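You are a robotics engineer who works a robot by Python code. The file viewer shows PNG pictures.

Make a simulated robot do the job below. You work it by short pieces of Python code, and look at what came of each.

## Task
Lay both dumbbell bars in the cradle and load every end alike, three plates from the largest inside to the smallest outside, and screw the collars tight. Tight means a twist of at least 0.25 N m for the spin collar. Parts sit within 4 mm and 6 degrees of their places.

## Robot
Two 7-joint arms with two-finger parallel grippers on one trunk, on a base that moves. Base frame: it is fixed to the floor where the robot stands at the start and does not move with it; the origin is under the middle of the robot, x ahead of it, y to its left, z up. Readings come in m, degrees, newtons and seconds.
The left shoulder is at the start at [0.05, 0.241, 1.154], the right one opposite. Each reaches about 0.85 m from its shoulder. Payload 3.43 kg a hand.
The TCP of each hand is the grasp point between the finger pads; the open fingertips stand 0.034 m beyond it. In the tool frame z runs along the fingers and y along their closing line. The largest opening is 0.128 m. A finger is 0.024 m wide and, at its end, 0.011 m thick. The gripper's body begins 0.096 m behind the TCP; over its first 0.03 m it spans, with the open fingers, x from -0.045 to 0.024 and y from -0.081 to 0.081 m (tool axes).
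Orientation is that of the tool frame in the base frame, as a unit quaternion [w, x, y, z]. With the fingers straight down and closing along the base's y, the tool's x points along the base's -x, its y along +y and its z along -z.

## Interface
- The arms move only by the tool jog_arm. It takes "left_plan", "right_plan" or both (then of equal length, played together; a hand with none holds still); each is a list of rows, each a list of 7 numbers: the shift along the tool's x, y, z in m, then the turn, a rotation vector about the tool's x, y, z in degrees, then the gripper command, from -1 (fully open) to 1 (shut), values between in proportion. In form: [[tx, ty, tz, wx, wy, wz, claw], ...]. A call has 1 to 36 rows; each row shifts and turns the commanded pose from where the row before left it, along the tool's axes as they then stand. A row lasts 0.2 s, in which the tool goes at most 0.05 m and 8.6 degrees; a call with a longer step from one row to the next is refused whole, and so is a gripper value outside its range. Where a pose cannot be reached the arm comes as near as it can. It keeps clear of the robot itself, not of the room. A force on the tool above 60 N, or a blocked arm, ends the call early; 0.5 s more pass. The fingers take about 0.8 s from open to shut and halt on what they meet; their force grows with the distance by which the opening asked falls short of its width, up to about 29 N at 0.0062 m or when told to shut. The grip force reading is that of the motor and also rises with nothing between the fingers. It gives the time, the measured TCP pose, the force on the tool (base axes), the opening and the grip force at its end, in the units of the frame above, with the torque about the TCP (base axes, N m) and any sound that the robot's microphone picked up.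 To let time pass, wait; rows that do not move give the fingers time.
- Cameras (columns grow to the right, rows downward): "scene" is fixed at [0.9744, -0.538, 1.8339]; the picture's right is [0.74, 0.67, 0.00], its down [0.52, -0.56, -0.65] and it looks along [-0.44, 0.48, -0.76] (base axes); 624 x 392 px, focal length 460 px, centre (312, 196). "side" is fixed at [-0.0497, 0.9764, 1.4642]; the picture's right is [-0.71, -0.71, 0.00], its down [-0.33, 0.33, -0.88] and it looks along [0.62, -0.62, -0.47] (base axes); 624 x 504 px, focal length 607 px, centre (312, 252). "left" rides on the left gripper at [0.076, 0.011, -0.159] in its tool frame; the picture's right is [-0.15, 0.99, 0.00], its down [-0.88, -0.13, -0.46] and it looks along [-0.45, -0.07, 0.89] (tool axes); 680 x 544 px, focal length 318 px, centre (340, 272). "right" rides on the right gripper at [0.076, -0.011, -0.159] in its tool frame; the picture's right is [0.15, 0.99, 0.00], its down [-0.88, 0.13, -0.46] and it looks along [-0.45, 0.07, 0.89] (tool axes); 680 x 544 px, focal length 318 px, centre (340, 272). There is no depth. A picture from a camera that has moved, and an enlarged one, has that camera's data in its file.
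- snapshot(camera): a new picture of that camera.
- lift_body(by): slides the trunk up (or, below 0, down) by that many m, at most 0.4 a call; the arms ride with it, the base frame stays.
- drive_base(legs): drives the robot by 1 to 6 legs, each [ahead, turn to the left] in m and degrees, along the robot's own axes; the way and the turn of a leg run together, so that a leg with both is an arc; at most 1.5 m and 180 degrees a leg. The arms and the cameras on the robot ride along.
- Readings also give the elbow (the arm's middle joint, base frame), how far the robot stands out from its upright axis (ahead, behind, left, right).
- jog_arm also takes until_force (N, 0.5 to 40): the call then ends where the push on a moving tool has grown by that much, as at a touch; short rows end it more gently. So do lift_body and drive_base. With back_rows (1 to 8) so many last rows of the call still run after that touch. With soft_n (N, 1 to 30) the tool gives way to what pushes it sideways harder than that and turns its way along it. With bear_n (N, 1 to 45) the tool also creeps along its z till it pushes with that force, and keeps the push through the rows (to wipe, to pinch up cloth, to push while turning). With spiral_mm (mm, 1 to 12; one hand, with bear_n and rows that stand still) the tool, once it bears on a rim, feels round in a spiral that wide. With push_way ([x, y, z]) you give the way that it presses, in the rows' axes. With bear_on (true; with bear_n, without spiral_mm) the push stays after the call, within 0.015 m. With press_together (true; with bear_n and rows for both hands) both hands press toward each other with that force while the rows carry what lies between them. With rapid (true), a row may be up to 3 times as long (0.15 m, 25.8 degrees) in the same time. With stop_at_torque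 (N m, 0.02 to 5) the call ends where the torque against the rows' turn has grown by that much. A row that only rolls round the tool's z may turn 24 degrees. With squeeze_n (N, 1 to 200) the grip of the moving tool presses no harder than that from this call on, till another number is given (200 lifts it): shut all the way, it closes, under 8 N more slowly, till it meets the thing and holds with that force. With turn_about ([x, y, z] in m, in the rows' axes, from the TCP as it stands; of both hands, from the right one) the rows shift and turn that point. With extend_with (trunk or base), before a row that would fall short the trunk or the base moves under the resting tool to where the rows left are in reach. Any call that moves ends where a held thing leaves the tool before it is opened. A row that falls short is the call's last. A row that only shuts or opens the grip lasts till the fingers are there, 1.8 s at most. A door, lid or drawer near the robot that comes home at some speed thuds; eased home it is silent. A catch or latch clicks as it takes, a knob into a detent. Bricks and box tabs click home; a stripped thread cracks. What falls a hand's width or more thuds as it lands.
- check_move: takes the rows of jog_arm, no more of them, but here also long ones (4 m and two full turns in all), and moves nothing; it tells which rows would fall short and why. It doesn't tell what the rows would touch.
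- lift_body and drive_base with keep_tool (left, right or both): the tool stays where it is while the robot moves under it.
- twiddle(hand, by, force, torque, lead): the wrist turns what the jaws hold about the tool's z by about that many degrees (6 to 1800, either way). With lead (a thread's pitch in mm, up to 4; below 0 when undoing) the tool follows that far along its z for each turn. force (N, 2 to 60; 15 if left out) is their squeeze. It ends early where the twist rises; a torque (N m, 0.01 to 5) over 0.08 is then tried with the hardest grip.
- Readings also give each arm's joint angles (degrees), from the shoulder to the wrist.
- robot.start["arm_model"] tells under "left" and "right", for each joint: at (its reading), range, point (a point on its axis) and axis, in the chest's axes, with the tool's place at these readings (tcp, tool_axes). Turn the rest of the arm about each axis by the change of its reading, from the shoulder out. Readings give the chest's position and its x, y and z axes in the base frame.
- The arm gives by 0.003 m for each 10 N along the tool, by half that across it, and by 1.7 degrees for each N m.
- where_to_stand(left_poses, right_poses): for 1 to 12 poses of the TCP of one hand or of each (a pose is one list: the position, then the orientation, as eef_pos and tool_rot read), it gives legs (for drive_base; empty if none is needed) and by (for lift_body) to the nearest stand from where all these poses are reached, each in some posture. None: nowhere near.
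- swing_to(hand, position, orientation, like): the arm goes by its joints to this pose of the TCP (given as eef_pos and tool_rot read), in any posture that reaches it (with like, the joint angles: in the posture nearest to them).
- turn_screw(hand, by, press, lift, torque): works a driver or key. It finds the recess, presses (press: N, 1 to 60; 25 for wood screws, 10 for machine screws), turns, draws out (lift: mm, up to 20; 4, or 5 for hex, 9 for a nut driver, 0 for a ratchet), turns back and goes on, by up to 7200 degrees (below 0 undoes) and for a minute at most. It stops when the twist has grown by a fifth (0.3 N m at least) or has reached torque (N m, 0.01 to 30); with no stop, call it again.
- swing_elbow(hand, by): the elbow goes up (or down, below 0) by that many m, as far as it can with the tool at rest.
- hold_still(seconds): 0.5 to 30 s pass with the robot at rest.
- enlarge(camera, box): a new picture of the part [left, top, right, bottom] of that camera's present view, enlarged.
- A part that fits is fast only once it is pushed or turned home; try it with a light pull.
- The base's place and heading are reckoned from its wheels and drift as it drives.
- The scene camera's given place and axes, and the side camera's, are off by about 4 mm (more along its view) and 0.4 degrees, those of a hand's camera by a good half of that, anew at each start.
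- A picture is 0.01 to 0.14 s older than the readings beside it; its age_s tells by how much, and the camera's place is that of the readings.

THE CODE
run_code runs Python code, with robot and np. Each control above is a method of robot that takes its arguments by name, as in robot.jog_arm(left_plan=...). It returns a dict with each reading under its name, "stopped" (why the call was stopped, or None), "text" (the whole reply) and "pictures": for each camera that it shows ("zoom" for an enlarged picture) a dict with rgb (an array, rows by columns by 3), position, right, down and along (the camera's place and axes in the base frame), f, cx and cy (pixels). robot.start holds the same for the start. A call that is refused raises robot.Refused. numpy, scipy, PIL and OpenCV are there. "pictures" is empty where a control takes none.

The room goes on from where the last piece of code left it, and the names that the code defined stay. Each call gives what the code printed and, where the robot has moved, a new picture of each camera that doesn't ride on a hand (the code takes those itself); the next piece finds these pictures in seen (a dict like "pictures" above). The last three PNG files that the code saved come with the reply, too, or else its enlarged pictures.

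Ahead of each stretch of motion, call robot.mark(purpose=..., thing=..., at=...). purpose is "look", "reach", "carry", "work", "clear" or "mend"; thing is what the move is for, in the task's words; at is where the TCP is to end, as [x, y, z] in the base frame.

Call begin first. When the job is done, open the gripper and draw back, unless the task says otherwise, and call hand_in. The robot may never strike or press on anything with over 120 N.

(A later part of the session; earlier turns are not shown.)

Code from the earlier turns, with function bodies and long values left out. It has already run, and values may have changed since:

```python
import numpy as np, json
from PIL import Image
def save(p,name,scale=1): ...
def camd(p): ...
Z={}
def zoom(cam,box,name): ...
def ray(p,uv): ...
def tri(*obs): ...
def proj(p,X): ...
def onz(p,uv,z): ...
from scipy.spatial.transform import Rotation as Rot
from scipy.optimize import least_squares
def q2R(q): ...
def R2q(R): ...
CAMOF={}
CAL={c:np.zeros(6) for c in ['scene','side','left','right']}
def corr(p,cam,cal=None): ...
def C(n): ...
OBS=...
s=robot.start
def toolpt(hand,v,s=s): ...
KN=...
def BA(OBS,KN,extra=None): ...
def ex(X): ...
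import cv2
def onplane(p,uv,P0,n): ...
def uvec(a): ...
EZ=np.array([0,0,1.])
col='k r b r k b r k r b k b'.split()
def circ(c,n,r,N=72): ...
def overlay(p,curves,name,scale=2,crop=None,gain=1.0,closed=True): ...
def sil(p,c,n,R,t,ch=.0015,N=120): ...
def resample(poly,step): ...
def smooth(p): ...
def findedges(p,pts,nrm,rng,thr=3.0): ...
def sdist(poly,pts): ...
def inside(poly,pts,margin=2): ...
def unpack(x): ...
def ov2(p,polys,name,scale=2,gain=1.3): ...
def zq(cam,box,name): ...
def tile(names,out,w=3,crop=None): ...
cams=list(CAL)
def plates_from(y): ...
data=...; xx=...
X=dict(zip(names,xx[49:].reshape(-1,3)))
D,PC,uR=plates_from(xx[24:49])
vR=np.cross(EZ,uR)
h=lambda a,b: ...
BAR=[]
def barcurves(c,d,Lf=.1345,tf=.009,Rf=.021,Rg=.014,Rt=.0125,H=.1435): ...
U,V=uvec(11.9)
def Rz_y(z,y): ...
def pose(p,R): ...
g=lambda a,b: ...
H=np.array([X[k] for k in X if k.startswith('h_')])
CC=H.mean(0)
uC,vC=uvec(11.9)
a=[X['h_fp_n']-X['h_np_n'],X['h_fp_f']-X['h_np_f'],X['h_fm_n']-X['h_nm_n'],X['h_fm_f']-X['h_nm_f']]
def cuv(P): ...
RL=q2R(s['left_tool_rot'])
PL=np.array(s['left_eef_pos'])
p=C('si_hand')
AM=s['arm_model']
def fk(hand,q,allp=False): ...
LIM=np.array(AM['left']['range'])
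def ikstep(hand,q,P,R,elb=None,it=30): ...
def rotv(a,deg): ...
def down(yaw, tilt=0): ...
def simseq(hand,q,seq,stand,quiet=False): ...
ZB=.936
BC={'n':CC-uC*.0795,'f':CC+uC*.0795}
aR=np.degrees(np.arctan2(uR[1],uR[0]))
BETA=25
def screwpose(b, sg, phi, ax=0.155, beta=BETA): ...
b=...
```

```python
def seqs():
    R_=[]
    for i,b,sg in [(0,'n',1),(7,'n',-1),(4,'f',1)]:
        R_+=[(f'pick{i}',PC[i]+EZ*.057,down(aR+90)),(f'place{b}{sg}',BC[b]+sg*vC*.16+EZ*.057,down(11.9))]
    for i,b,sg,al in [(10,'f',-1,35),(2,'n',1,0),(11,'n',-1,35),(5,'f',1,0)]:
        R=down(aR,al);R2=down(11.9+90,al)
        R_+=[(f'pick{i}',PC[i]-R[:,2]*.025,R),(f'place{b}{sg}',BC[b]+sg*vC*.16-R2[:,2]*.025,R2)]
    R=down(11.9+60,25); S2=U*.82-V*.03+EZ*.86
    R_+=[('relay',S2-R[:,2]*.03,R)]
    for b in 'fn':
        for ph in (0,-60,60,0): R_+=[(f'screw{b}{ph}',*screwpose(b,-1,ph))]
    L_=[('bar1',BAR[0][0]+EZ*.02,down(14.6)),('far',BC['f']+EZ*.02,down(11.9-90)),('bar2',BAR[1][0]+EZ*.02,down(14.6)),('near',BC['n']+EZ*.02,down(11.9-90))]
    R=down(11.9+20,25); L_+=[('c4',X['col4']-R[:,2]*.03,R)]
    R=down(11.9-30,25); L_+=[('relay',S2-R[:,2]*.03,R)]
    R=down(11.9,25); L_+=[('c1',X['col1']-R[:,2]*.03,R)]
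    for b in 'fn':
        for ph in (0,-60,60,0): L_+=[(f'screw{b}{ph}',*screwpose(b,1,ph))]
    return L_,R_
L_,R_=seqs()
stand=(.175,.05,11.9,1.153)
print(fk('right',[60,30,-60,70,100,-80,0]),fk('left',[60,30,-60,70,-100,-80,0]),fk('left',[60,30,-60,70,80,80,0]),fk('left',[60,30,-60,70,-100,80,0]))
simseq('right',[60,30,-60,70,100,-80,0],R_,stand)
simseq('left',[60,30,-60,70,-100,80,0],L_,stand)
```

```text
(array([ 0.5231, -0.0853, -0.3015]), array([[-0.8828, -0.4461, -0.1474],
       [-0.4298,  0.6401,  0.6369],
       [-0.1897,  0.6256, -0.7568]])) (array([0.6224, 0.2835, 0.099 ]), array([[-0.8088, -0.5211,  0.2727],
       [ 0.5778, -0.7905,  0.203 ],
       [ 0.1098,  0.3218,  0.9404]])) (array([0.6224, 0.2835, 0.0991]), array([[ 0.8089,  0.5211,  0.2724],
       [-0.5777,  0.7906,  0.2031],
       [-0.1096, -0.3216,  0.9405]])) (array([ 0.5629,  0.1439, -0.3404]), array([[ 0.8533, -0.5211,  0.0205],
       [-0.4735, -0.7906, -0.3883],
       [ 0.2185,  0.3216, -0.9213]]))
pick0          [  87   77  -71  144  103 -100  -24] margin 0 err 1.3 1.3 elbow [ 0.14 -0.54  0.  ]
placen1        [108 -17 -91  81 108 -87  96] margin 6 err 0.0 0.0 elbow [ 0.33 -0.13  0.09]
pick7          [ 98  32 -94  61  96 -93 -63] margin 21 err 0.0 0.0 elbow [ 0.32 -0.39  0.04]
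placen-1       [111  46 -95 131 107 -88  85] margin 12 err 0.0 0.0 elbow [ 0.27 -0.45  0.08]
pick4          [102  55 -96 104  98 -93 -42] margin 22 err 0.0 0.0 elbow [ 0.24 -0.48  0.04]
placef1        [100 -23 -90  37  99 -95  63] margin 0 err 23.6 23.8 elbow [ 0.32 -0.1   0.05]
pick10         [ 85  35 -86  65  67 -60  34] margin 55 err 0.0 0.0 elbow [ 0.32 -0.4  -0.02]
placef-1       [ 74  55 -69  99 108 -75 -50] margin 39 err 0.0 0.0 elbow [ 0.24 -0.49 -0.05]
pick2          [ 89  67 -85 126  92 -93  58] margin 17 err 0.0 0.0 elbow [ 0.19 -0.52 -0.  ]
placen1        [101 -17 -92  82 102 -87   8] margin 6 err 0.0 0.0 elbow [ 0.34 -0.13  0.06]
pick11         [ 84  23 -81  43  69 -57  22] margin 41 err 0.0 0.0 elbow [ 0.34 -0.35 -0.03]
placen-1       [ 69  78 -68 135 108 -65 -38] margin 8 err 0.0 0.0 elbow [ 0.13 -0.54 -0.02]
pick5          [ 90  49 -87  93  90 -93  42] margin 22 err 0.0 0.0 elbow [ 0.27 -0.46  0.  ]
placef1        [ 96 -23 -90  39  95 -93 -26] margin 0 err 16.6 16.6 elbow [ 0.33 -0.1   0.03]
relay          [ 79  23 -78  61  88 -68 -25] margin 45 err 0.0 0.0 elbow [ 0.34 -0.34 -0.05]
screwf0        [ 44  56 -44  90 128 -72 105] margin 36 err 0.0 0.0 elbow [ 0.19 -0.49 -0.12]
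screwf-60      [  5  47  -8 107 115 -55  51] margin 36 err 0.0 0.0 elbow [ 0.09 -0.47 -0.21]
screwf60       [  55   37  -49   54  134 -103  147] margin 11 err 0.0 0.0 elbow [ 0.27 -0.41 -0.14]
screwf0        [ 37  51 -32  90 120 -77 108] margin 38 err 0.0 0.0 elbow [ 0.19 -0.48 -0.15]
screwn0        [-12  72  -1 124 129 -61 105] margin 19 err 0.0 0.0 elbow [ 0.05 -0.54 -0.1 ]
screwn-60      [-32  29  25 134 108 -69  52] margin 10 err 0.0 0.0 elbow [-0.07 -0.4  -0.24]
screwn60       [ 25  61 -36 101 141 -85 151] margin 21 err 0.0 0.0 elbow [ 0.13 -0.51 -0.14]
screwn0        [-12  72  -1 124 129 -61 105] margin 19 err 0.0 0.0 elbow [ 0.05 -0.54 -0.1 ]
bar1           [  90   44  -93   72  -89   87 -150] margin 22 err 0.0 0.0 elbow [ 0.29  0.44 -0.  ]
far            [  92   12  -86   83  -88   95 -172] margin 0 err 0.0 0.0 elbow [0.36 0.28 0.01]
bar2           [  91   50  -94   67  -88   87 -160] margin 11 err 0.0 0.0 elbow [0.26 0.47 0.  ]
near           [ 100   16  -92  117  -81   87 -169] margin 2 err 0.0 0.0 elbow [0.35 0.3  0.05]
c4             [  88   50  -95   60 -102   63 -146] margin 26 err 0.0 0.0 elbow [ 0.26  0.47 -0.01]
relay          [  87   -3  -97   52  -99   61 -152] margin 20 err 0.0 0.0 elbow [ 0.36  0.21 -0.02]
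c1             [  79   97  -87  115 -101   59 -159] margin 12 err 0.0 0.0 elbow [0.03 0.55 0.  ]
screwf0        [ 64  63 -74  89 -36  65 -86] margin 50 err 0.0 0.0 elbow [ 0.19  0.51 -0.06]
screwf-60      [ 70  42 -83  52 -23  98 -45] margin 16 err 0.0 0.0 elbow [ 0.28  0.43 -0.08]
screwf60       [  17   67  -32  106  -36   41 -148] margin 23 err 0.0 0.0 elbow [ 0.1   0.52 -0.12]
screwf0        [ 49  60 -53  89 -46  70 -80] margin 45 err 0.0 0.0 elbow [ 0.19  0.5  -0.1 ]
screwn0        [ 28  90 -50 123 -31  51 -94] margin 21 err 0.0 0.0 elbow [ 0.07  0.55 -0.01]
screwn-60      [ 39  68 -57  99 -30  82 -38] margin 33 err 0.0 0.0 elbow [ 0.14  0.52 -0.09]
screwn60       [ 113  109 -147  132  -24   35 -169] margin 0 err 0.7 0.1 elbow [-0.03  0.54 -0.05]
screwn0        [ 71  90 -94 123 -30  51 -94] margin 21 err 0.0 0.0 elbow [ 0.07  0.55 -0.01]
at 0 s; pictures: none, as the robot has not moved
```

```python
stand=(.17,.09,11.9,1.153)
R_=[]
def lean(R,ax,deg): return rotv(ax,deg)@R
for i,b,sg,lp,lq in [(0,'n',1,15,0),(7,'n',-1,0,0),(4,'f',1,0,-20)]:
    R=lean(down(aR+90),uR,lp);R2=lean(down(11.9),vC,lq)
    R_+=[(f'pick{i}',PC[i]-R[:,2]*.057,R),(f'place{b}{sg}',BC[b]+sg*vC*.16-R2[:,2]*.057,R2)]
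for i,b,sg,al,lq in [(10,'f',-1,38,0),(2,'n',1,0,0),(11,'n',-1,38,0),(5,'f',1,0,-20),(1,'n',1,0,0)]:
    R=down(aR,al);R2=lean(down(11.9+90,al),vC,lq)
    R_+=[(f'pick{i}',PC[i]-R[:,2]*.025,R),(f'place{b}{sg}',BC[b]+sg*vC*.16-R2[:,2]*.025,R2)]
for b in 'fn':
    for ph in (0,-60,60,0): R_+=[(f'screw{b}{ph}',*screwpose(b,-1,ph))]
simseq('right',[90,50,-90,100,100,-90,0],R_,stand)
L_=[('bar1',BAR[0][0]+EZ*.02,down(14.6)),('far',BC['f']+EZ*.02,down(11.9+90)),('bar2',BAR[1][0]+EZ*.02,down(14.6)),('near',BC['n']+EZ*.02,down(11.9+90))]
for b in 'fn':
    for ph in (0,-60,60,0): L_+=[(f'screw{b}{ph}',*screwpose(b,1,ph))]
simseq('left',[90,44,-90,70,-90,87,-150],L_,stand)
# post
for z in (0.6,.9,1.2):
    print(z,[onz(C('0scene'),uv,z) for uv in [(100,280),(125,295)]])
o,d=ray(C('0scene'),(85,282)); o2,d2=ray(C('0scene'),(2,172)); o3,d3=ray(C('0scene'),(168,390))
print('post edge dirs',d[:2]/np.linalg.norm(d[:2]),d2[:2]/np.linalg.norm(d2[:2]),d3[:2]/np.linalg.norm(d3[:2]))
for uv in [(309,168),(250,335),(275,175),(182,327)]:
    o,d=ray(C('0right'),uv); print(uv,[(o+d*(x-o[0])/d[0]).round(3) for x in (.5,.55)])
for uv in [(545,200),(575,200),(520,420)]:
    o,d=ray(C('0side'),uv); print(uv,[(o+d*(y-o[1])/d[1]).round(3) for y in (-.52,-.58)])
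```

```text
pick0          [ 87  99 -76 135 110 -89 -54] margin 9 err 0.0 0.0 elbow [ 0.02 -0.55  0.01]
placen1        [107  -9 -91  89 107 -86  98] margin 13 err 0.0 0.0 elbow [ 0.34 -0.17  0.09]
pick7          [ 98  35 -94  57  95 -94 -69] margin 21 err 0.0 0.0 elbow [ 0.31 -0.4   0.03]
placen-1       [110  55 -95 132 107 -91  78] margin 11 err 0.0 0.0 elbow [ 0.23 -0.48  0.07]
pick4          [102  59 -95 101  97 -94 -49] margin 21 err 0.0 0.0 elbow [ 0.22 -0.5   0.03]
placef1        [105  -9 -95  79  86 -85  89] margin 13 err 0.0 0.0 elbow [ 0.34 -0.17  0.08]
pick10         [ 84  39 -86  66  67 -55  31] margin 59 err 0.0 0.0 elbow [ 0.3  -0.42 -0.02]
placef-1       [ 71  59 -66  95 113 -77 -59] margin 37 err 0.0 0.0 elbow [ 0.22 -0.5  -0.05]
pick2          [ 84  73 -80 124  91 -94  50] margin 20 err 0.0 0.0 elbow [ 0.16 -0.53 -0.01]
placen1        [102  -9 -92  91 102 -86   9] margin 13 err 0.0 0.0 elbow [ 0.35 -0.17  0.06]
pick11         [ 82  28 -79  45  69 -53  18] margin 42 err 0.0 0.0 elbow [ 0.33 -0.37 -0.04]
placen-1       [ 64  86 -65 131 117 -64 -52] margin 13 err 0.0 0.0 elbow [ 0.09 -0.55 -0.01]
pick5          [ 88  52 -84  90  89 -94  36] margin 20 err 0.0 0.0 elbow [ 0.26 -0.47 -0.01]
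placef1        [100  -9 -96  78  81 -84  -2] margin 13 err 0.0 0.0 elbow [ 0.35 -0.17  0.05]
pick1          [ 95  80 -94 134  92 -90  52] margin 10 err 0.0 0.0 elbow [ 0.12 -0.54  0.01]
placen1        [102  -9 -92  91 102 -86   9] margin 13 err 0.0 0.0 elbow [ 0.35 -0.17  0.06]
screwf0        [  84   64 -102   84  -21   65  -98] margin 45 err 0.0 80.4 elbow [ 0.2  -0.51 -0.02]
screwf-60      [  33   74  -53  102  -19   41 -162] margin 10 err 0.0 0.0 elbow [ 0.11 -0.54 -0.08]
screwf60       [ 69  41 -81  45 -25 104 -46] margin 11 err 0.0 0.0 elbow [ 0.28 -0.43 -0.09]
screwf0        [ 62  63 -70  84 -36  70 -88] margin 45 err 0.0 0.0 elbow [ 0.19 -0.51 -0.07]
screwn0        [ 47  91 -69 119 -28  56 -97] margin 25 err 0.0 0.0 elbow [ 0.06 -0.55 -0.  ]
screwn-60      [ 111  111 -143  128  -23   41 -169] margin 3 err 0.0 0.1 elbow [-0.04 -0.54 -0.05]
screwn60       [ 65  72 -89  95 -20  83 -48] margin 32 err 0.0 0.0 elbow [ 0.15 -0.53 -0.05]
screwn0        [ 55  91 -77 119 -28  56 -97] margin 25 err 0.0 0.0 elbow [ 0.06 -0.55 -0.  ]
bar1           [  91   40  -95   72  -88   87 -145] margin 26 err 0.0 0.0 elbow [0.3  0.42 0.  ]
far            [101   4 -99  75 -77  85 -20] margin 26 err 0.0 0.0 elbow [0.36 0.24 0.06]
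bar2           [  92   46  -97   69  -87   86 -155] margin 17 err 0.0 0.0 elbow [0.28 0.45 0.01]
near           [107   8 -97 109 -76  80  10] margin 30 err 0.0 0.0 elbow [0.35 0.26 0.09]
screwf0        [ 64  59 -73  91 -39  60 -82] margin 53 err 0.0 0.0 elbow [ 0.21  0.5  -0.07]
screwf-60      [ 69  39 -81  55 -24  93 -42] margin 21 err 0.0 0.0 elbow [ 0.29  0.42 -0.09]
screwf60       [  20   62  -35  109  -46   36 -139] margin 32 err 0.0 0.0 elbow [ 0.12  0.51 -0.14]
screwf0        [ 51  56 -55  91 -49  65 -76] margin 49 err 0.0 0.0 elbow [ 0.2   0.49 -0.11]
screwn0        [ 32  83 -51 126 -40  47 -83] margin 18 err 0.0 0.0 elbow [ 0.09  0.55 -0.04]
screwn-60      [ 43  64 -61 102 -32  76 -35] margin 38 err 0.0 0.0 elbow [ 0.16  0.51 -0.1 ]
screwn60       [  91   94 -132  136    6   23 -172] margin 0 err 0.1 0.1 elbow [ 0.04  0.55 -0.01]
screwn0        [ 68  84 -90 126 -34  44 -87] margin 18 err 0.0 0.0 elbow [ 0.1   0.55 -0.02]
0.6 [array([-0.0096, -0.4617,  0.6   ]), array([ 0.0928, -0.4382,  0.6   ])]
0.9 [array([ 0.2294, -0.4807,  0.9   ]), array([ 0.3069, -0.4629,  0.9   ])]
1.2 [array([ 0.4684, -0.4997,  1.2   ]), array([ 0.521 , -0.4876,  1.2   ])]
post edge dirs [-0.9991  0.0427] [-0.999   0.0447] [-0.9991  0.0435]
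(309, 168) [array([ 0.5  , -0.521,  0.222]), array([ 0.55 , -0.539, -0.073])]
(250, 335) [array([ 0.5  , -0.503,  1.151]), array([ 0.55 , -0.517,  1.091])]
(275, 175) [array([ 0.5  , -0.605,  0.426]), array([ 0.55 , -0.645,  0.183])]
(182, 327) [array([ 0.5  , -0.565,  1.151]), array([ 0.55 , -0.594,  1.091])]
(545, 200) [array([ 0.569, -0.52 ,  0.82 ]), array([ 0.594, -0.58 ,  0.795])]
(575, 200) [array([ 0.492, -0.52 ,  0.843]), array([ 0.514, -0.58 ,  0.818])]
(520, 420) [array([ 0.516, -0.52 ,  0.076]), array([ 0.539, -0.58 ,  0.02 ])]
at 0 s; pictures: none, as the robot has not moved
```

```python
robot.mark(purpose="reach",thing="first dumbbell bar",at=[float(a) for a in BAR[0][0]+EZ*.02])
r=robot.drive_base(legs=[[0,66],[0.2,-54]])
print(r['text']); ST=r
```

```text
time_s: 9.5
left_eef_pos: [0.2582, 0.5111, 1.21]
left_tool_rot: [0.0, -0.248, 0.969, 0.0]
left_ft_force: [-0.1, 0.7, -0.2]
left_ft_torque: [0.05, 0.02, 0.02]
left_finger_gap: 0.1281
left_gripper_force: 0.1
left_joint angles: [-8.8, 136.3, 39.9, 102.2, -39.1, 99.4, -142.6]
left_elbow: [-0.0346, 0.5422, 1.3801]
right_eef_pos: [0.6329, -0.0967, 1.2313]
right_tool_rot: [0.0, -0.249, 0.969, 0.0]
right_ft_force: [0.9, 0.7, -0.3]
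right_ft_torque: [0.0, -0.01, 0.01]
right_finger_gap: 0.128
right_gripper_force: 0.0
right_joint angles: [-5.5, 136.0, 18.4, 79.9, 134.8, -104.6, 6.0]
right_elbow: [0.3889, -0.2495, 1.3768]
trunk travel left (down, up): [-0.325, 0.076]
robot x, y, heading: [0.0944, 0.1004, 29.2]
stands out: [0.422, 0.28, 0.521, 0.52]
chest position: [0.0918, 0.1029, 1.1539]
chest axes: [[0.876, 0.4823, 0.0], [-0.4823, 0.876, 0.0], [0.0, 0.0, 1.0]]
stops so far: 1
stopped in leg 2: the robot was blocked (the scanner: something stands in the base's way); the commanded pose is now the measured one
at 9 s; pictures: scene, side
```

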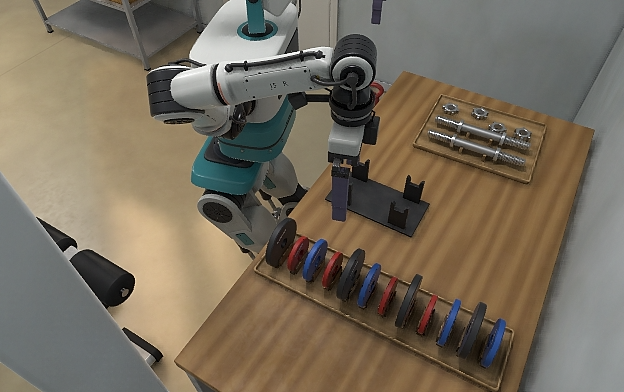

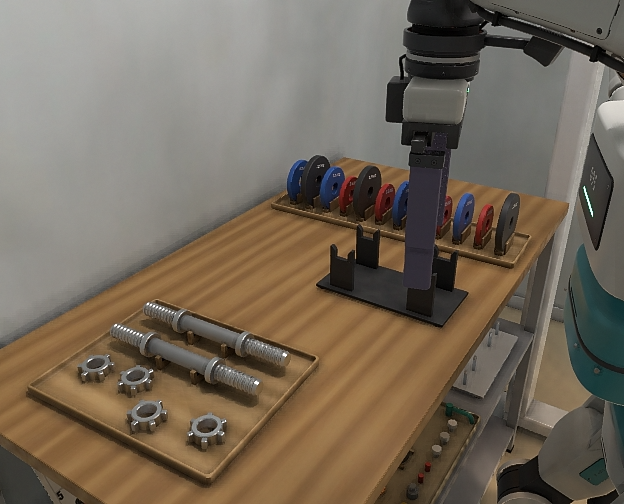

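```python
def snap(cam,name):
    r=robot.snapshot(camera=cam); p=r['pictures'][cam]; Z[name]=p; CAMOF[name]=cam; return p
snap('left','L1'); snap('right','R1')
def marks(): return [X[k] for k in X]
cs=marks()+[circ(PC[i]-uR*D[col[i]][1]/2,uR,D[col[i]][0]) for i in range(12)]
overlay(C('L1'),cs,'o0.png',1.5); overlay(C('R1'),cs,'o1.png',1.5)
```

```text
at 9 s; pictures: o0.png, o1.png
```

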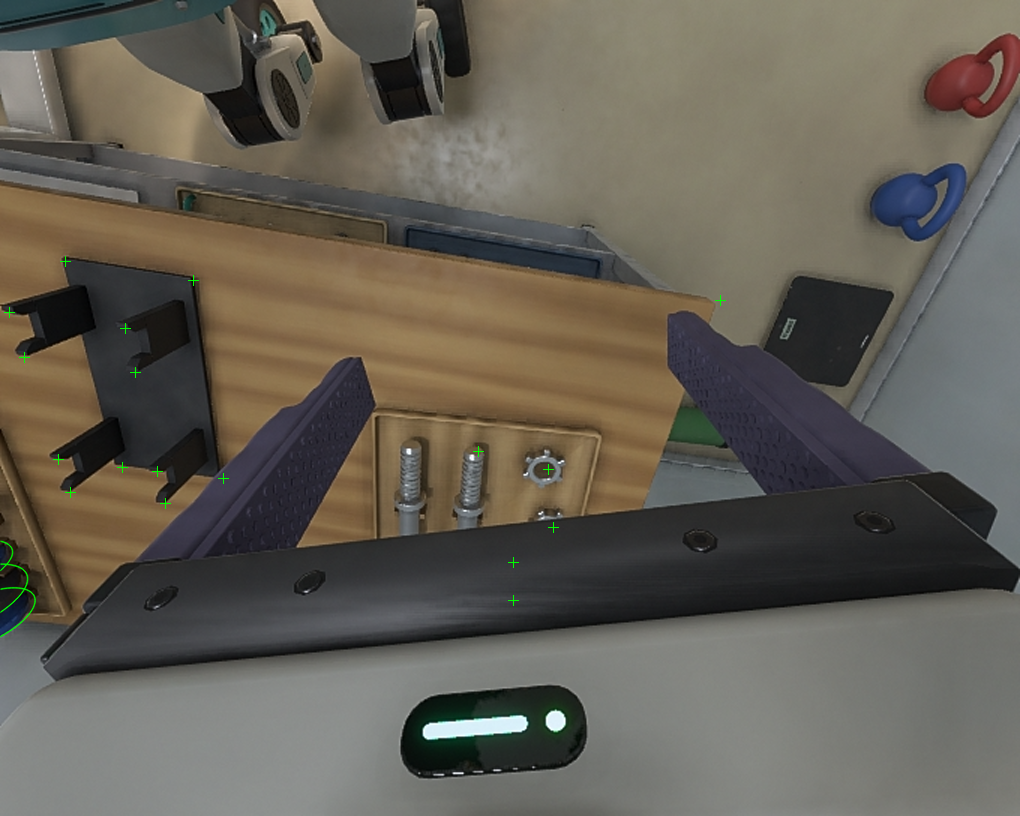

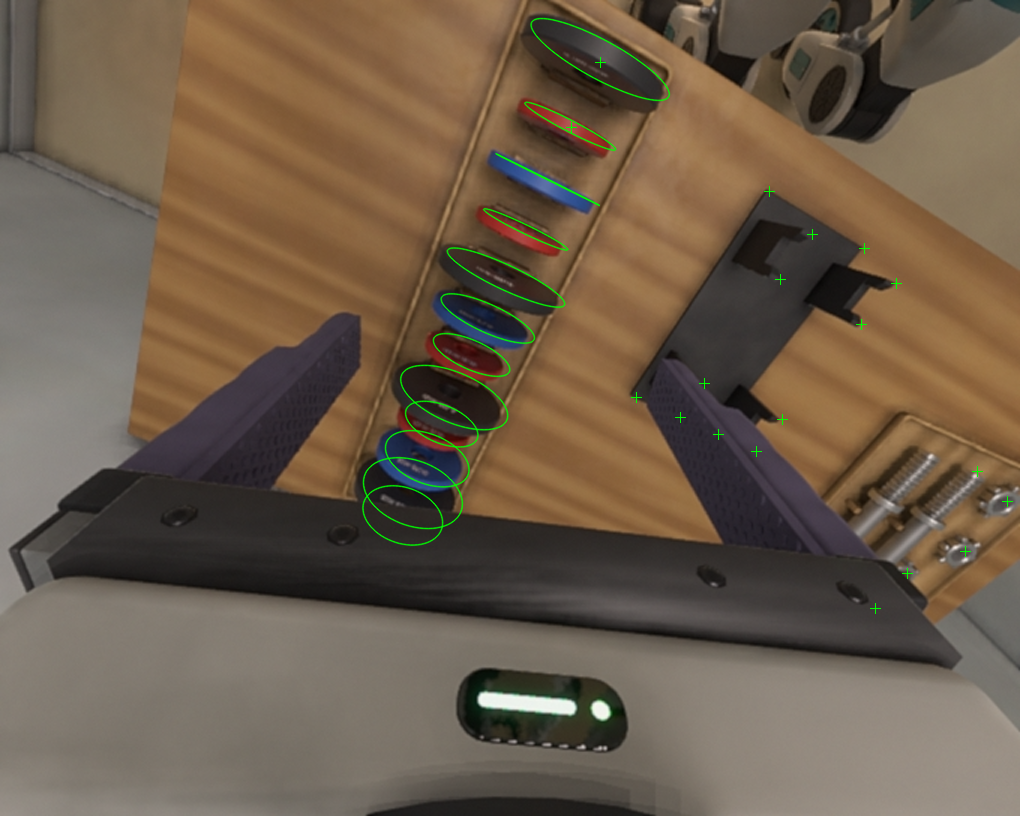

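```python
r=robot.drive_base(legs=[[0,-17.3],[0.045,0]])
print(r['text']); ST=r
```

```text
time_s: 12.7
left_eef_pos: [0.3709, 0.4433, 1.2095]
left_tool_rot: [0.0, -0.101, 0.995, 0.0]
left_ft_force: [0.1, 0.1, 0.1]
left_ft_torque: [-0.02, -0.01, 0.03]
left_finger_gap: 0.1281
left_gripper_force: 0.0
left_joint angles: [-8.9, 136.3, 39.9, 102.1, -39.1, 99.4, -142.6]
left_elbow: [0.0982, 0.5609, 1.3832]
right_eef_pos: [0.5487, -0.2496, 1.2319]
right_tool_rot: [-0.001, -0.1, 0.995, 0.0]
right_ft_force: [0.8, 0.7, 0.5]
right_ft_torque: [0.0, -0.03, 0.01]
right_finger_gap: 0.128
right_gripper_force: 0.1
right_joint angles: [-5.4, 135.9, 18.4, 80.0, 134.8, -104.6, 6.1]
right_elbow: [0.2693, -0.323, 1.3793]
trunk travel left (down, up): [-0.325, 0.076]
robot x, y, heading: [0.0917, 0.1053, 11.5]
stands out: [0.422, 0.28, 0.521, 0.52]
chest position: [0.0918, 0.1029, 1.1539]
chest axes: [[0.9798, 0.2, 0.0], [-0.2, 0.9798, 0.0], [0.0, 0.0, 1.0]]
stops so far: 2
stopped in leg 2: the robot was blocked (the scanner: something stands in the base's way); the commanded pose is now the measured one
at 13 s; pictures: scene, side
```

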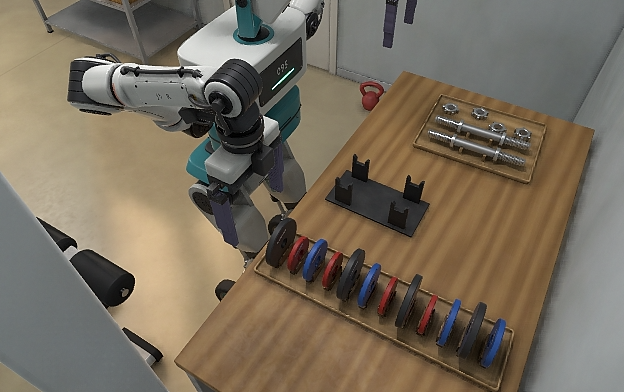

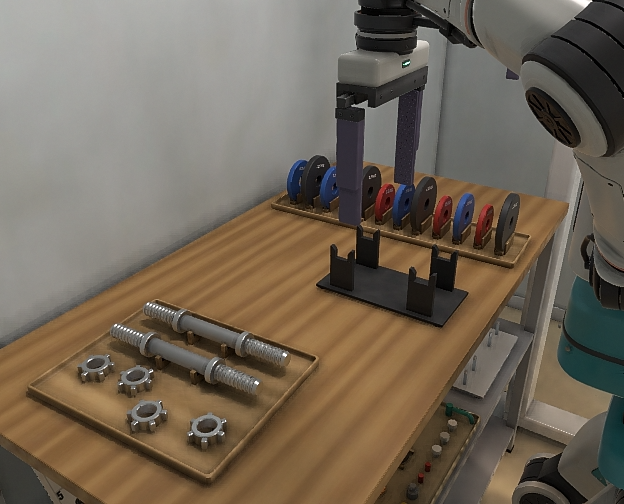

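```python
snap('left','L2'); snap('right','R2')
overlay(C('L2'),cs,'o0.png',1); overlay(C('R2'),cs,'o1.png',1)
zq('side',(320,110,450,235),'si_h2'); save(Z['si_h2'],'o2.png',1.5)
```

```text
at 13 s; pictures: o0.png, o1.png, o2.png
```

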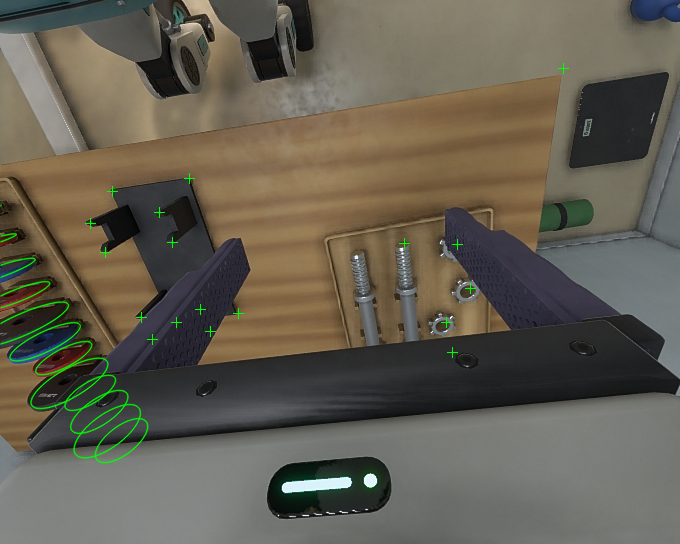

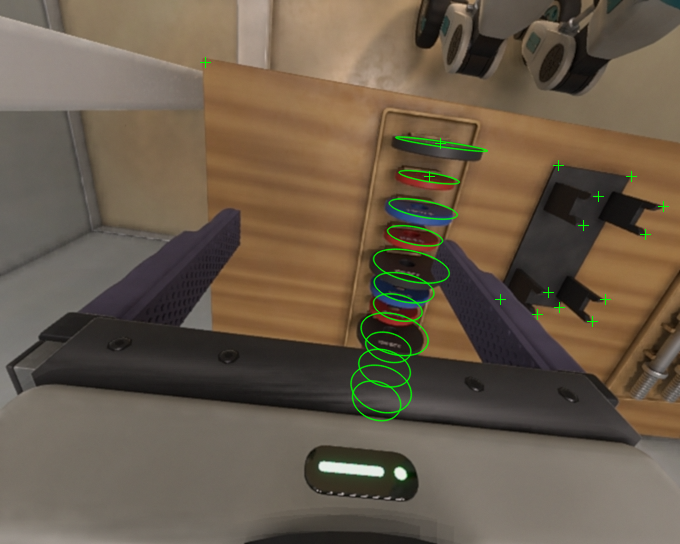

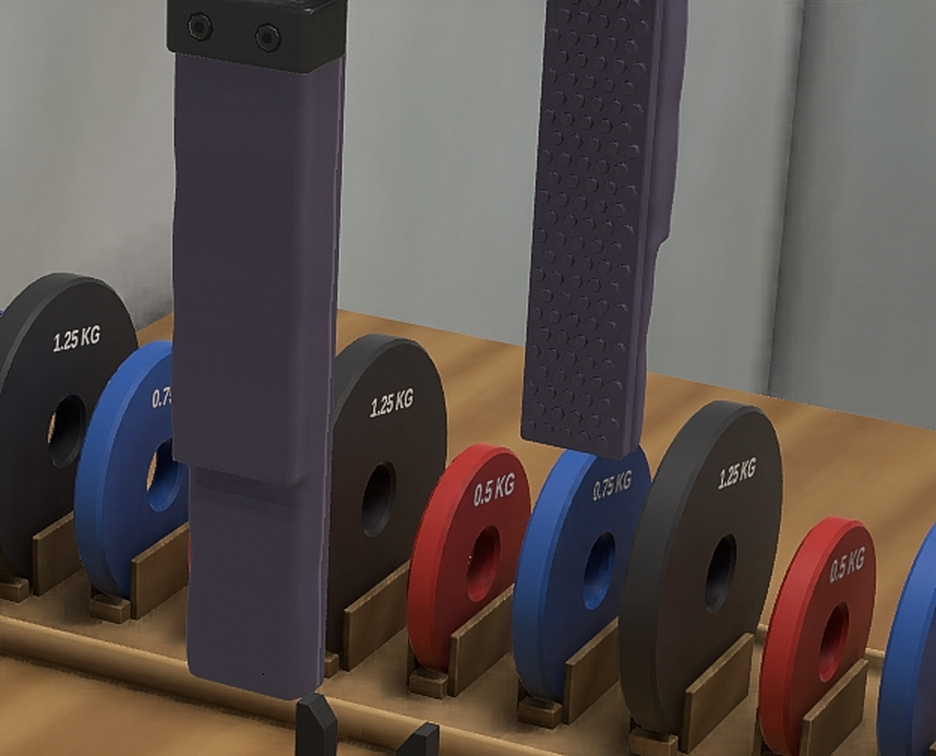

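```python
SIZE={'scene':(624,392),'side':(624,504),'left':(680,544),'right':(680,544)}
OFF=np.zeros(3)   # true = Rz(OFF[2]) about PIV * reported + OFF[:2]
PIV=np.array([.09,.105,0])
def Toff(off=None):
    off=OFF if off is None else off
    R=rotv(EZ,np.degrees(off[2])) ; return R,PIV-R@PIV+np.array([off[0],off[1],0])
EPOCH={}; EPO=[np.zeros(3),np.zeros(3)]   # drift per stand
cur_ep=1
def Cw(n,cal=None,epo=None):
    p=corr(Z[n] if cal is None else camd(Z[n]),CAMOF[n],cal)
    if CAMOF[n] in('left','right'):
        R,t=Toff((epo or EPO)[EPOCH.get(n,0)])
        p['position']=R@p['position']+t
        for k in('right','down','along'): p[k]=R@p[k]
    return p
C=Cw
_cnt=[0]
def shot(cam,box=None,name=None):
    _cnt[0]+=1; name=name or f'{cam}{_cnt[0]}'
    if box is None: snap(cam,name)
    else:
        r=robot.enlarge(camera=cam,box=[int(round(b)) for b in box]); Z[name]=r['pictures']['zoom']; CAMOF[name]=cam
    EPOCH[name]=cur_ep; return name
def zoomat(cam,P,mag=6,full=None):
    full=full or shot(cam); uv=proj(C(full),P); W,Hh=SIZE[cam]; w,hh=W/mag,Hh/mag
    x0=np.clip(uv[0]-w/2,0,W-w); y0=np.clip(uv[1]-hh/2,0,Hh-hh)
    return shot(cam,(x0,y0,min(W,x0+w),min(Hh,y0+hh)))
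def tiles(items,out,half=40,sc=3,w=5):
    # items: (cam,label,point); the cross marks the predicted place, ticks are 5 px of the enlarged picture
    ims=[];info=[];fulls={}
    for cam,lab,P in items:
        if cam not in fulls: fulls[cam]=shot(cam)
        n=zoomat(cam,P,6,fulls[cam]); uv=np.round(proj(C(n),P)).astype(int)
        im=np.asarray(Z[n]['rgb']).astype(float); im=np.pad(im,((200,200),(200,200),(0,0)))
        t=im[uv[1]+200-half:uv[1]+200+half,uv[0]+200-half:uv[0]+200+half]
        t=(255*(t/255)**.7).astype(np.uint8); t=cv2.resize(t,None,fx=sc,fy=sc,interpolation=cv2.INTER_CUBIC)
        cv2.drawMarker(t,(half*sc,half*sc),(0,255,0),cv2.MARKER_CROSS,9,1); cv2.putText(t,f'{len(ims)} {lab}',(3,14),0,.45,(255,255,0),1)
        t[0,:]=255;t[:,0]=255
        ims.append(t); info.append((n,lab,uv,P))
    while len(ims)%w: ims.append(np.zeros_like(ims[0]))
    Image.fromarray(np.vstack([np.hstack(ims[i:i+w]) for i in range(0,len(ims),w)])).save(out)
    def get(i,x,y):
        cx=(i%w)*2*half*sc+half*sc; cy=(i//w)*2*half*sc+half*sc
        return info[i][0],tuple(info[i][2]+np.array([x-cx,y-cy])/sc)
    return info,get
it=[('left',k,X[k]) for k in ['A','B','D','h_np_n','h_np_f','h_nm_n','h_nm_f','tc2','b2n','col3']]+[('right',k,X[k]) for k in ['A','B','h_np_n','h_np_f','h_nm_n','h_nm_f','h_fp_n','h_fp_f','h_fm_f','tc1']]
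info,get=tiles(it,'o0.png',half=60,sc=2)
```

```text
at 13 s; pictures: o0.png
```

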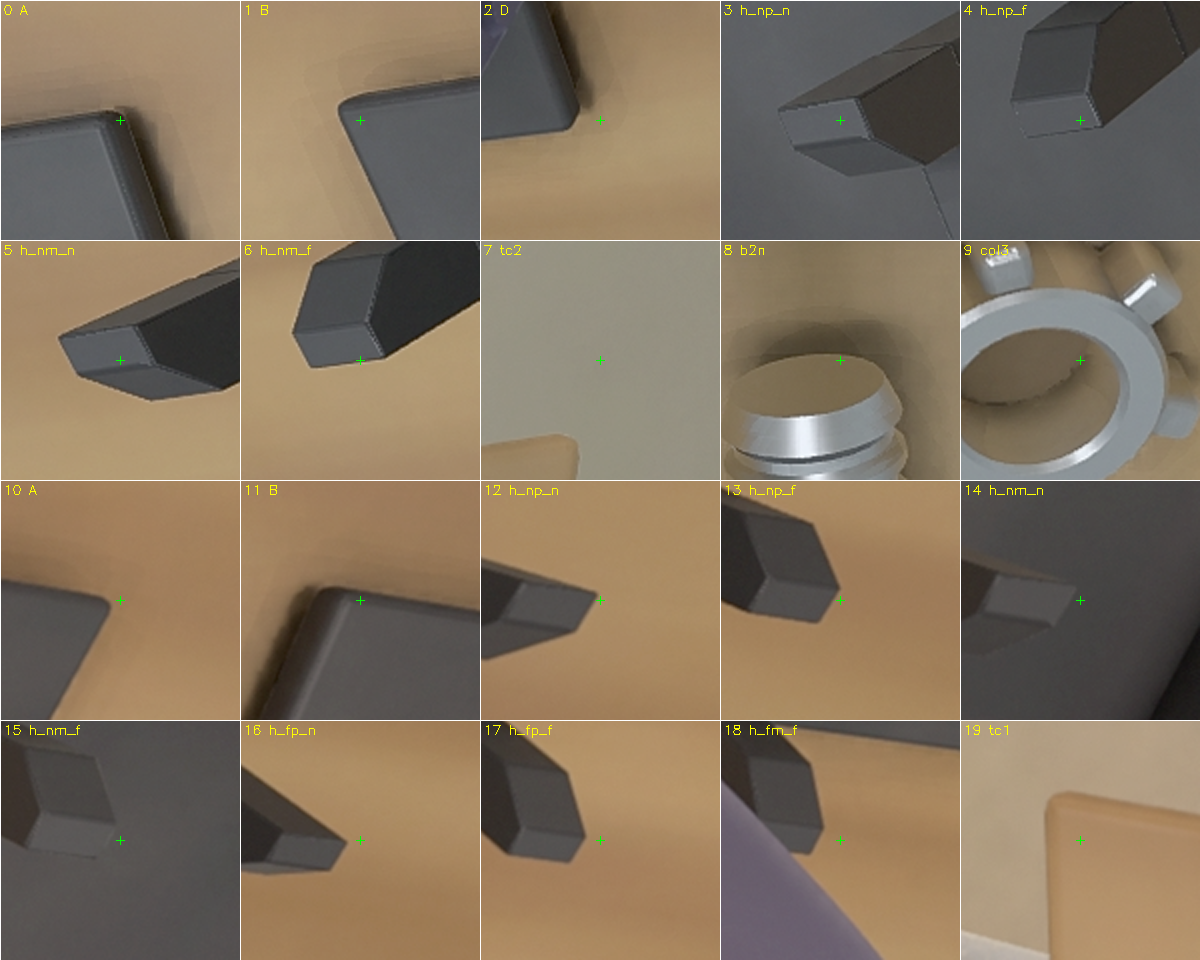

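```python
picks=[(108,117),(341,102),(570,128),(827,123),(1057,114),(107,350.5),(339,344.5),(577,437),(814,385),(1040,396),(109,603),(333,592),(550,606),(794,600.5),(1028.5,600),(70,836),(307,853),(546.5,845),(786,837),(1052,797)]
for i,pk in enumerate(picks): OBS[info[i][1]].append(get(i,*pk))
KN2=[(n,uv,P,0) for n,uv,P in KN]+[('si_h2',g(521,439),toolpt('left',(-.0115,-.064,.034),ST),1),('si_h2',g(621,458),toolpt('left',(.0115,-.064,.034),ST),1)]
YP=xx[24:49].copy(); PDATA=data
def BA2(verbose=True,nfev=8):
    global X,YP,D,PC,uR,vR
    names=list(OBS); ne=len(EPO)-1
    X0=np.array([X[k] if k in X else tri(*[(C(n),uv) for n,uv in OBS[k]])[0] for k in names])
    x0=np.r_[np.concatenate([CAL[c] for c in cams]),YP,np.concatenate(EPO[1:]),X0.ravel()]; k0=49+3*ne
    used={n for k in names for n,_ in OBS[k]}|{a[0] for a in KN2}|{a[0] for a in PDATA}
    def res(x):
        cal={c:x[6*i:6*i+6] for i,c in enumerate(cams)}; epo=[np.zeros(3)]+list(x[49:k0].reshape(-1,3))
        cc={n:Cw(n,cal,epo) for n in used}
        D,P,un=plates_from(x[24:49]); Xp=dict(zip(names,x[k0:].reshape(-1,3))); r=[]
        for k in names:
            for n,uv in OBS[k]:
                sg=1.2 if k.startswith(('h_','col','p','b')) else 2.5
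                r+=list((proj(cc[n],Xp[k])-uv)/sg)
        for n,uv,Pk,e in KN2:
            R,t=Toff(epo[e]); Pk=R@Pk+t
            d=np.linalg.norm(Pk-cc[n]['position']); r+=list((proj(cc[n],Pk)-uv)/np.hypot(1.5,Z[n]['f']*0.0008/d))
        for c in cams:
            k=1 if c in('scene','side') else .55
            r+=list(cal[c][:3]/(np.array([.004,.004,.006])*k))+list(cal[c][3:]/(np.radians(.4)*k))
        r+=ex(Xp)+list(x[37:49]/.0003)+[(Xp['tc1'][2]-Xp['tc2'][2])/.0005]+list(x[49:k0]/.05)
        return np.concatenate([r]+[sdist(sil(cc[n],P[i],un,*D[col[i]],N=48),e)/2 for n,i,e in PDATA])
    o=least_squares(res,x0,x_scale=.001,loss='soft_l1',max_nfev=nfev); x=o.x
    for i,c in enumerate(cams): CAL[c]=x[6*i:6*i+6].copy(); print(c,CAL[c][:3]*1000,np.degrees(CAL[c][3:]))
    for e in range(ne): EPO[e+1]=x[49+3*e:52+3*e].copy(); print('stand',e+1,EPO[e+1][:2]*1000,np.degrees(EPO[e+1][2]))
    YP=x[24:49].copy(); X=dict(zip(names,x[k0:].reshape(-1,3))); D,PC,uR=plates_from(YP); vR=np.cross(EZ,uR); print(YP[:13])
    if verbose:
        for k in names: print(k,X[k],[np.round(proj(C(n),X[k])-uv,1).tolist() for n,uv in OBS[k]])
        for n,uv,Pk,e in KN2: R,t=Toff(EPO[e]); print(n,np.round(proj(C(n),R@Pk+t)-uv,1),end=' ')
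BA2()
```

```text
scene [-1.6379 -0.0478 -1.4838] [ 0.3353 -0.7519  0.3461]
side [-0.029   0.5174  3.1893] [ 0.0649 -0.0765  0.3309]
left [-2.1774  0.2533  4.1106] [ 0.0277 -0.0388 -0.0548]
right [-3.3817  1.3605  0.2021] [-0.0574  0.4353 -0.049 ]
stand 1 [-1.4682  1.7345] 0.33245513023275086
[ 0.062   0.0147  0.0521  0.013   0.0446  0.0119  0.9177  0.908   0.9004  0.0135  0.477  -0.1281  0.0468]
A [0.4044 0.209  0.8587] [[-0.2, -1.8], [0.6, 1.7], [2.5, -2.6], [-1.3, 4.3], [-3.9, -0.6]]
B [0.4308 0.083  0.8582] [[-1.5, -0.2], [1.3, 2.5], [-2.2, -2.0], [3.2, 1.7], [-1.9, 8.0], [0.6, 0.4]]
Cc [0.683  0.1383 0.8585] [[1.0, -1.5], [-1.8, -0.6]]
D [0.6569 0.2599 0.8585] [[-0.4, 1.9], [0.9, -0.9], [0.2, -1.0], [-0.7, 1.1]]
h_np_n [0.4342 0.2007 0.9458] [[-0.2, 0.8], [-1.0, 2.5], [1.8, -0.7], [-2.6, 5.0], [2.1, -0.6]]
h_np_f [0.4761 0.2096 0.9465] [[-0.9, 1.7], [1.2, 0.5], [1.9, -2.3], [-1.3, 6.2], [4.7, -0.4]]
h_nm_n [0.4546 0.103  0.9456] [[-0.5, 1.0], [-0.1, 2.8], [-2.2, 0.9], [-2.3, 7.1], [3.6, -1.1]]
h_nm_f [0.4971 0.1113 0.9456] [[-1.4, 3.3], [0.7, 1.2], [1.5, -1.8], [-3.2, -0.1], [-2.2, 9.7], [1.3, 0.3]]
h_fp_n [0.5909 0.232  0.9462] [[-0.5, 3.1], [-1.8, 0.1], [-0.1, 1.8], [-1.7, -2.1]]
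h_fp_f [0.6328 0.2416 0.9463] [[0.2, 2.9], [-0.6, -0.1], [-3.0, 0.2], [1.1, -0.5]]
h_fm_n [0.6106 0.1354 0.9461] [[-0.3, -0.4], [-1.0, 1.0], [-0.9, 1.3], [-0.1, -0.6]]
h_fm_f [0.6531 0.1443 0.946 ] [[0.6, 2.8], [1.0, -0.1], [-1.6, 0.0], [3.2, 0.1]]
col1 [0.4859 0.6429 0.8754] [[0.2, 0.2], [0.9, 1.1], [0.2, 0.8]]
col2 [0.5691 0.6844 0.8753] [[1.4, -0.1], [0.2, -0.0], [-0.1, -0.2]]
col3 [0.6469 0.6557 0.8754] [[1.5, 0.7], [0.3, -1.5], [-1.5, -2.7]]
col4 [0.7165 0.6835 0.8751] [[-0.1, -0.5], [-0.1, -0.6]]
b2n [0.4861 0.5529 0.8822] [[0.2, 0.5], [0.6, 0.2], [-1.8, 0.5]]
p0hole [ 0.4695 -0.1297  0.9185] [[0.1, 0.3], [-0.2, 0.8], [-0.5, -0.3]]
p1hole [ 0.5166 -0.1181  0.9009] [[-0.5, -0.3], [-0.4, -0.5]]
tc1 [ 0.4876 -0.475   0.8488] [[-1.0, -1.3], [-0.3, 1.6], [-0.3, -2.2], [-1.1, 2.9]]
tc2 [0.2319 0.7424 0.8487] [[-0.5, -0.7], [3.4, 3.4], [-4.1, -10.0]]
si_hand [-0.7 -0.9] si_hand [-2.1 -0.1] sc_lh [-1.4 -0.5] sc_lh [-1.3  0.1] L_f [ 3.6 -3.8] L_f [ 4.1 -2.4] L_f [-1.6 -1.3] L_f [-0.9  4.7] sc_rh [-4.9  4.2] R_pl [-2.1  1.7] si_h2 [ 2.2 -0.1] si_h2 [2.1 1.7]
at 13 s; pictures: none, as the robot has not moved
```

```python
print(ST['left_tool_rot'],ST['left_eef_pos'],ST['left_joint angles'])
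for n,st,hd in [('0left',s,'left'),('0right',s,'right'),('L2',ST,'left'),('R2',ST,'right')]:
    R=q2R(st[hd+'_tool_rot']); print(n,R.T@(Z[n]['position']-np.array(st[hd+'_eef_pos'])),R.T@Z[n]['right'],R.T@Z[n]['along'])
NUI={}
def restkey(n): return tuple(np.round(Z[n]['position'],4))
def Cw(n,cal=None,epo=None,nui=None):
    cam=CAMOF[n]; cal_=dict(cal or CAL)
    if cam in('left','right'): cal_[cam]=cal_[cam]+(nui or NUI).get(restkey(n),0)
    p=corr(Z[n] if cal is None else camd(Z[n]),cam,cal_)
    if cam in('left','right'):
        R,t=Toff((epo or EPO)[EPOCH.get(n,0)])
        p['position']=R@p['position']+t
        for k in('right','down','along'): p[k]=R@p[k]
    return p
C=Cw
def BA2(verbose=True,nfev=15):
    global X,YP,D,PC,uR,vR
    names=list(OBS); ne=len(EPO)-1
    used={n for k in names for n,_ in OBS[k]}|{a[0] for a in KN2}|{a[0] for a in PDATA}
    rk=sorted({restkey(n) for n in used if CAMOF[n] in('left','right')})
    X0=np.array([X[k] if k in X else tri(*[(C(n),uv) for n,uv in OBS[k]])[0] for k in names])
    x0=np.r_[np.concatenate([CAL[c] for c in cams]),YP,np.concatenate(EPO[1:]),np.concatenate([NUI.get(k,np.zeros(6)) for k in rk]),X0.ravel()]; k1=49+3*ne; k0=k1+6*len(rk)
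    cache={}
    def res(x):
        cal={c:x[6*i:6*i+6] for i,c in enumerate(cams)}; epo=[np.zeros(3)]+list(x[49:k1].reshape(-1,3)); nui=dict(zip(rk,x[k1:k0].reshape(-1,6)))
        key=x[:k0].tobytes()
        if key not in cache:
            cc={n:Cw(n,cal,epo,nui) for n in used}; D,P,un=plates_from(x[24:49])
            cache[key]=cc,np.concatenate([sdist(sil(cc[n],P[i],un,*D[col[i]],N=48),e)/2 for n,i,e in PDATA])
        cc,rp=cache[key]
        Xp=dict(zip(names,x[k0:].reshape(-1,3))); r=[]
        for k in names:
            for n,uv in OBS[k]:
                sg=1.2 if k.startswith(('h_','col','p','b')) else 2.5
                r+=list((proj(cc[n],Xp[k])-uv)/sg)
        for n,uv,Pk,e in KN2:
            R,t=Toff(epo[e]); Pk=R@Pk+t
            d=np.linalg.norm(Pk-cc[n]['position']); r+=list((proj(cc[n],Pk)-uv)/np.hypot(1.5,Z[n]['f']*0.0008/d))
        for c in cams:
            k=1 if c in('scene','side') else .55
            r+=list(cal[c][:3]/(np.array([.004,.004,.006])*k))+list(cal[c][3:]/(np.radians(.4)*k))
        for k in rk: r+=list(nui[k]/np.r_[[.0008]*3,[.0017]*3])
        r+=ex(Xp)+list(x[37:49]/.0003)+[(Xp['tc1'][2]-Xp['tc2'][2])/.0005]+list(x[49:k1]/.05)
        return np.r_[r,rp]
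    o=least_squares(res,x0,x_scale=.001,loss='soft_l1',f_scale=2,max_nfev=nfev); x=o.x
    for i,c in enumerate(cams): CAL[c]=x[6*i:6*i+6].copy(); print(c,CAL[c][:3]*1000,np.degrees(CAL[c][3:]))
    for e in range(ne): EPO[e+1]=x[49+3*e:52+3*e].copy(); print('stand',e+1,EPO[e+1][:2]*1000,np.degrees(EPO[e+1][2]))
    for k,v_ in zip(rk,x[k1:k0].reshape(-1,6)): NUI[k]=v_.copy(); print('rest',np.array(k),np.round(v_[:3]*1000,1),np.round(np.degrees(v_[3:]),2))
    YP=x[24:49].copy(); X=dict(zip(names,x[k0:].reshape(-1,3))); D,PC,uR=plates_from(YP); vR=np.cross(EZ,uR); print(YP[:13],o.cost,o.nfev)
    if verbose:
        for k in names: print(k,X[k],[np.round(proj(C(n),X[k])-uv,1).tolist() for n,uv in OBS[k]])
        for n,uv,Pk,e in KN2: R,t=Toff(EPO[e]); print(n,np.round(proj(C(n),R@Pk+t)-uv,1),end=' ')
BA2()
```

```text
[0.0, -0.101, 0.995, 0.0] [0.3709, 0.4433, 1.2095] [-8.9, 136.3, 39.9, 102.1, -39.1, 99.4, -142.6]
0left [ 0.0764  0.0111 -0.1609] [-0.1448  0.9895  0.0005] [-0.4513 -0.0665  0.8899]
0right [ 0.0777 -0.0099 -0.1579] [ 0.1474  0.989  -0.0009] [-0.4492  0.0678  0.8908]
L2 [ 0.0752  0.011  -0.1606] [-0.1494  0.9887 -0.001 ] [-0.4507 -0.0672  0.8902]
R2 [ 0.0765 -0.0106 -0.1583] [0.1482 0.989  0.0001] [-0.4521  0.0676  0.8894]
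scene [-2.099   0.6964 -3.5091] [ 0.32   -0.7387  0.3292]
side [-0.3431  1.065   2.6768] [ 0.0877 -0.0732  0.3199]
left [-1.8826 -0.0502  3.8049] [-0.0266 -0.1351 -0.1205]
right [-2.6786  0.6649 -1.6375] [-0.0794  0.2101 -0.0654]
stand 1 [0.0759 1.1427] 0.5751100194822057
rest [0.265  0.2888 1.3706] [ 0.2 -0.2  0.4] [-0.03  0.04  0.08]
rest [0.295  0.439  1.3701] [-0.5  0.2 -0.2] [ 0.02 -0.07 -0.11]
rest [ 0.3003 -0.4467  1.3898] [-0.9  0.2  0.3] [-0.08  0.04 -0.01]
rest [ 0.4762 -0.2752  1.3903] [ 0.5 -0.1 -0.4] [ 0.06 -0.   -0.01]
[ 0.0622  0.0147  0.0521  0.013   0.0446  0.0119  0.9172  0.9075  0.8999  0.0135  0.4776 -0.1291  0.0469] 132.84451531436406 10
A [0.4048 0.2082 0.8593] [[-0.4, -2.7], [1.3, -0.5], [0.8, -1.8], [1.3, -0.7], [-2.8, 0.6]]
B [0.4315 0.0819 0.8587] [[-1.5, -0.9], [1.5, 0.4], [-4.1, -0.7], [5.6, 2.3], [0.6, 0.9], [-0.8, 0.6]]
Cc [0.6839 0.1367 0.859 ] [[0.4, -1.4], [-1.0, -0.2]]
D [0.6579 0.2601 0.8589] [[0.5, 0.8], [-0.1, -2.4], [0.8, 0.1], [0.1, -1.2]]
h_np_n [0.4347 0.2    0.946 ] [[-0.2, 0.4], [-0.6, 0.9], [-0.0, 0.6], [-0.5, -0.8], [0.2, 0.7]]
h_np_f [0.4768 0.2087 0.9462] [[-0.9, 1.9], [1.4, -0.4], [0.2, -1.3], [0.4, 0.4], [0.1, 0.7]]
h_nm_n [0.4554 0.1021 0.9459] [[-0.3, 0.5], [-0.2, 0.9], [-0.1, 2.1], [-0.3, -0.2], [0.3, -0.2]]
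h_nm_f [0.4975 0.1109 0.946 ] [[-1.3, 2.1], [0.9, 0.0], [0.6, -1.0], [0.2, 0.3], [-0.0, 0.9], [0.4, 0.1]]
h_fp_n [0.5908 0.2324 0.9464] [[-0.7, 1.3], [-1.7, -0.1], [0.6, 1.3], [0.1, -1.6]]
h_fp_f [0.6329 0.2417 0.9462] [[-0.0, 1.8], [-0.4, -0.2], [0.7, -0.2], [-0.0, -0.2]]
h_fm_n [0.6114 0.1347 0.9457] [[-0.3, -0.4], [-1.1, 0.8], [-1.6, 1.6], [0.9, -0.7]]
h_fm_f [0.6537 0.1441 0.9459] [[0.8, 1.9], [0.8, -0.5], [0.8, -0.0], [0.2, -0.0]]
col1 [0.4864 0.643  0.8748] [[0.2, 0.2], [0.7, 0.9], [0.2, 0.6]]
col2 [0.5696 0.6846 0.8747] [[1.2, -0.0], [0.2, -0.2], [-0.1, -0.6]]
col3 [0.6469 0.6566 0.8747] [[1.1, 0.1], [-0.3, -0.6], [-0.1, -0.8]]
col4 [0.7172 0.6837 0.8745] [[-0.3, -0.5], [-0.2, -0.7]]
b2n [0.4861 0.5528 0.8817] [[0.8, 0.6], [0.2, -1.0], [-0.2, 1.2]]
p0hole [ 0.4701 -0.1306  0.9178] [[-0.1, 0.7], [0.1, 0.4], [-0.4, 0.0]]
p1hole [ 0.5171 -0.1188  0.9004] [[-0.6, -0.2], [-0.3, -0.4]]
tc1 [ 0.489  -0.4767  0.8483] [[-0.0, -0.1], [-1.9, 1.1], [1.1, -0.1], [-1.2, -0.7]]
tc2 [0.2322 0.7415 0.8483] [[-1.4, -0.2], [0.6, 1.7], [0.0, -1.3]]
si_hand [-0.5 -1. ] si_hand [-1.9 -0.2] sc_lh [-1.2 -1.2] sc_lh [-1.1 -0.7] L_f [ 2.2 -2.9] L_f [ 2.9 -1.6] L_f [-2.8 -0.6] L_f [-2.   5.4] sc_rh [-2.8  2. ] R_pl [1.  3.7] si_h2 [ 0.7 -0.3] si_h2 [0.6 1.3]
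at 13 s; pictures: none, as the robot has not moved
```

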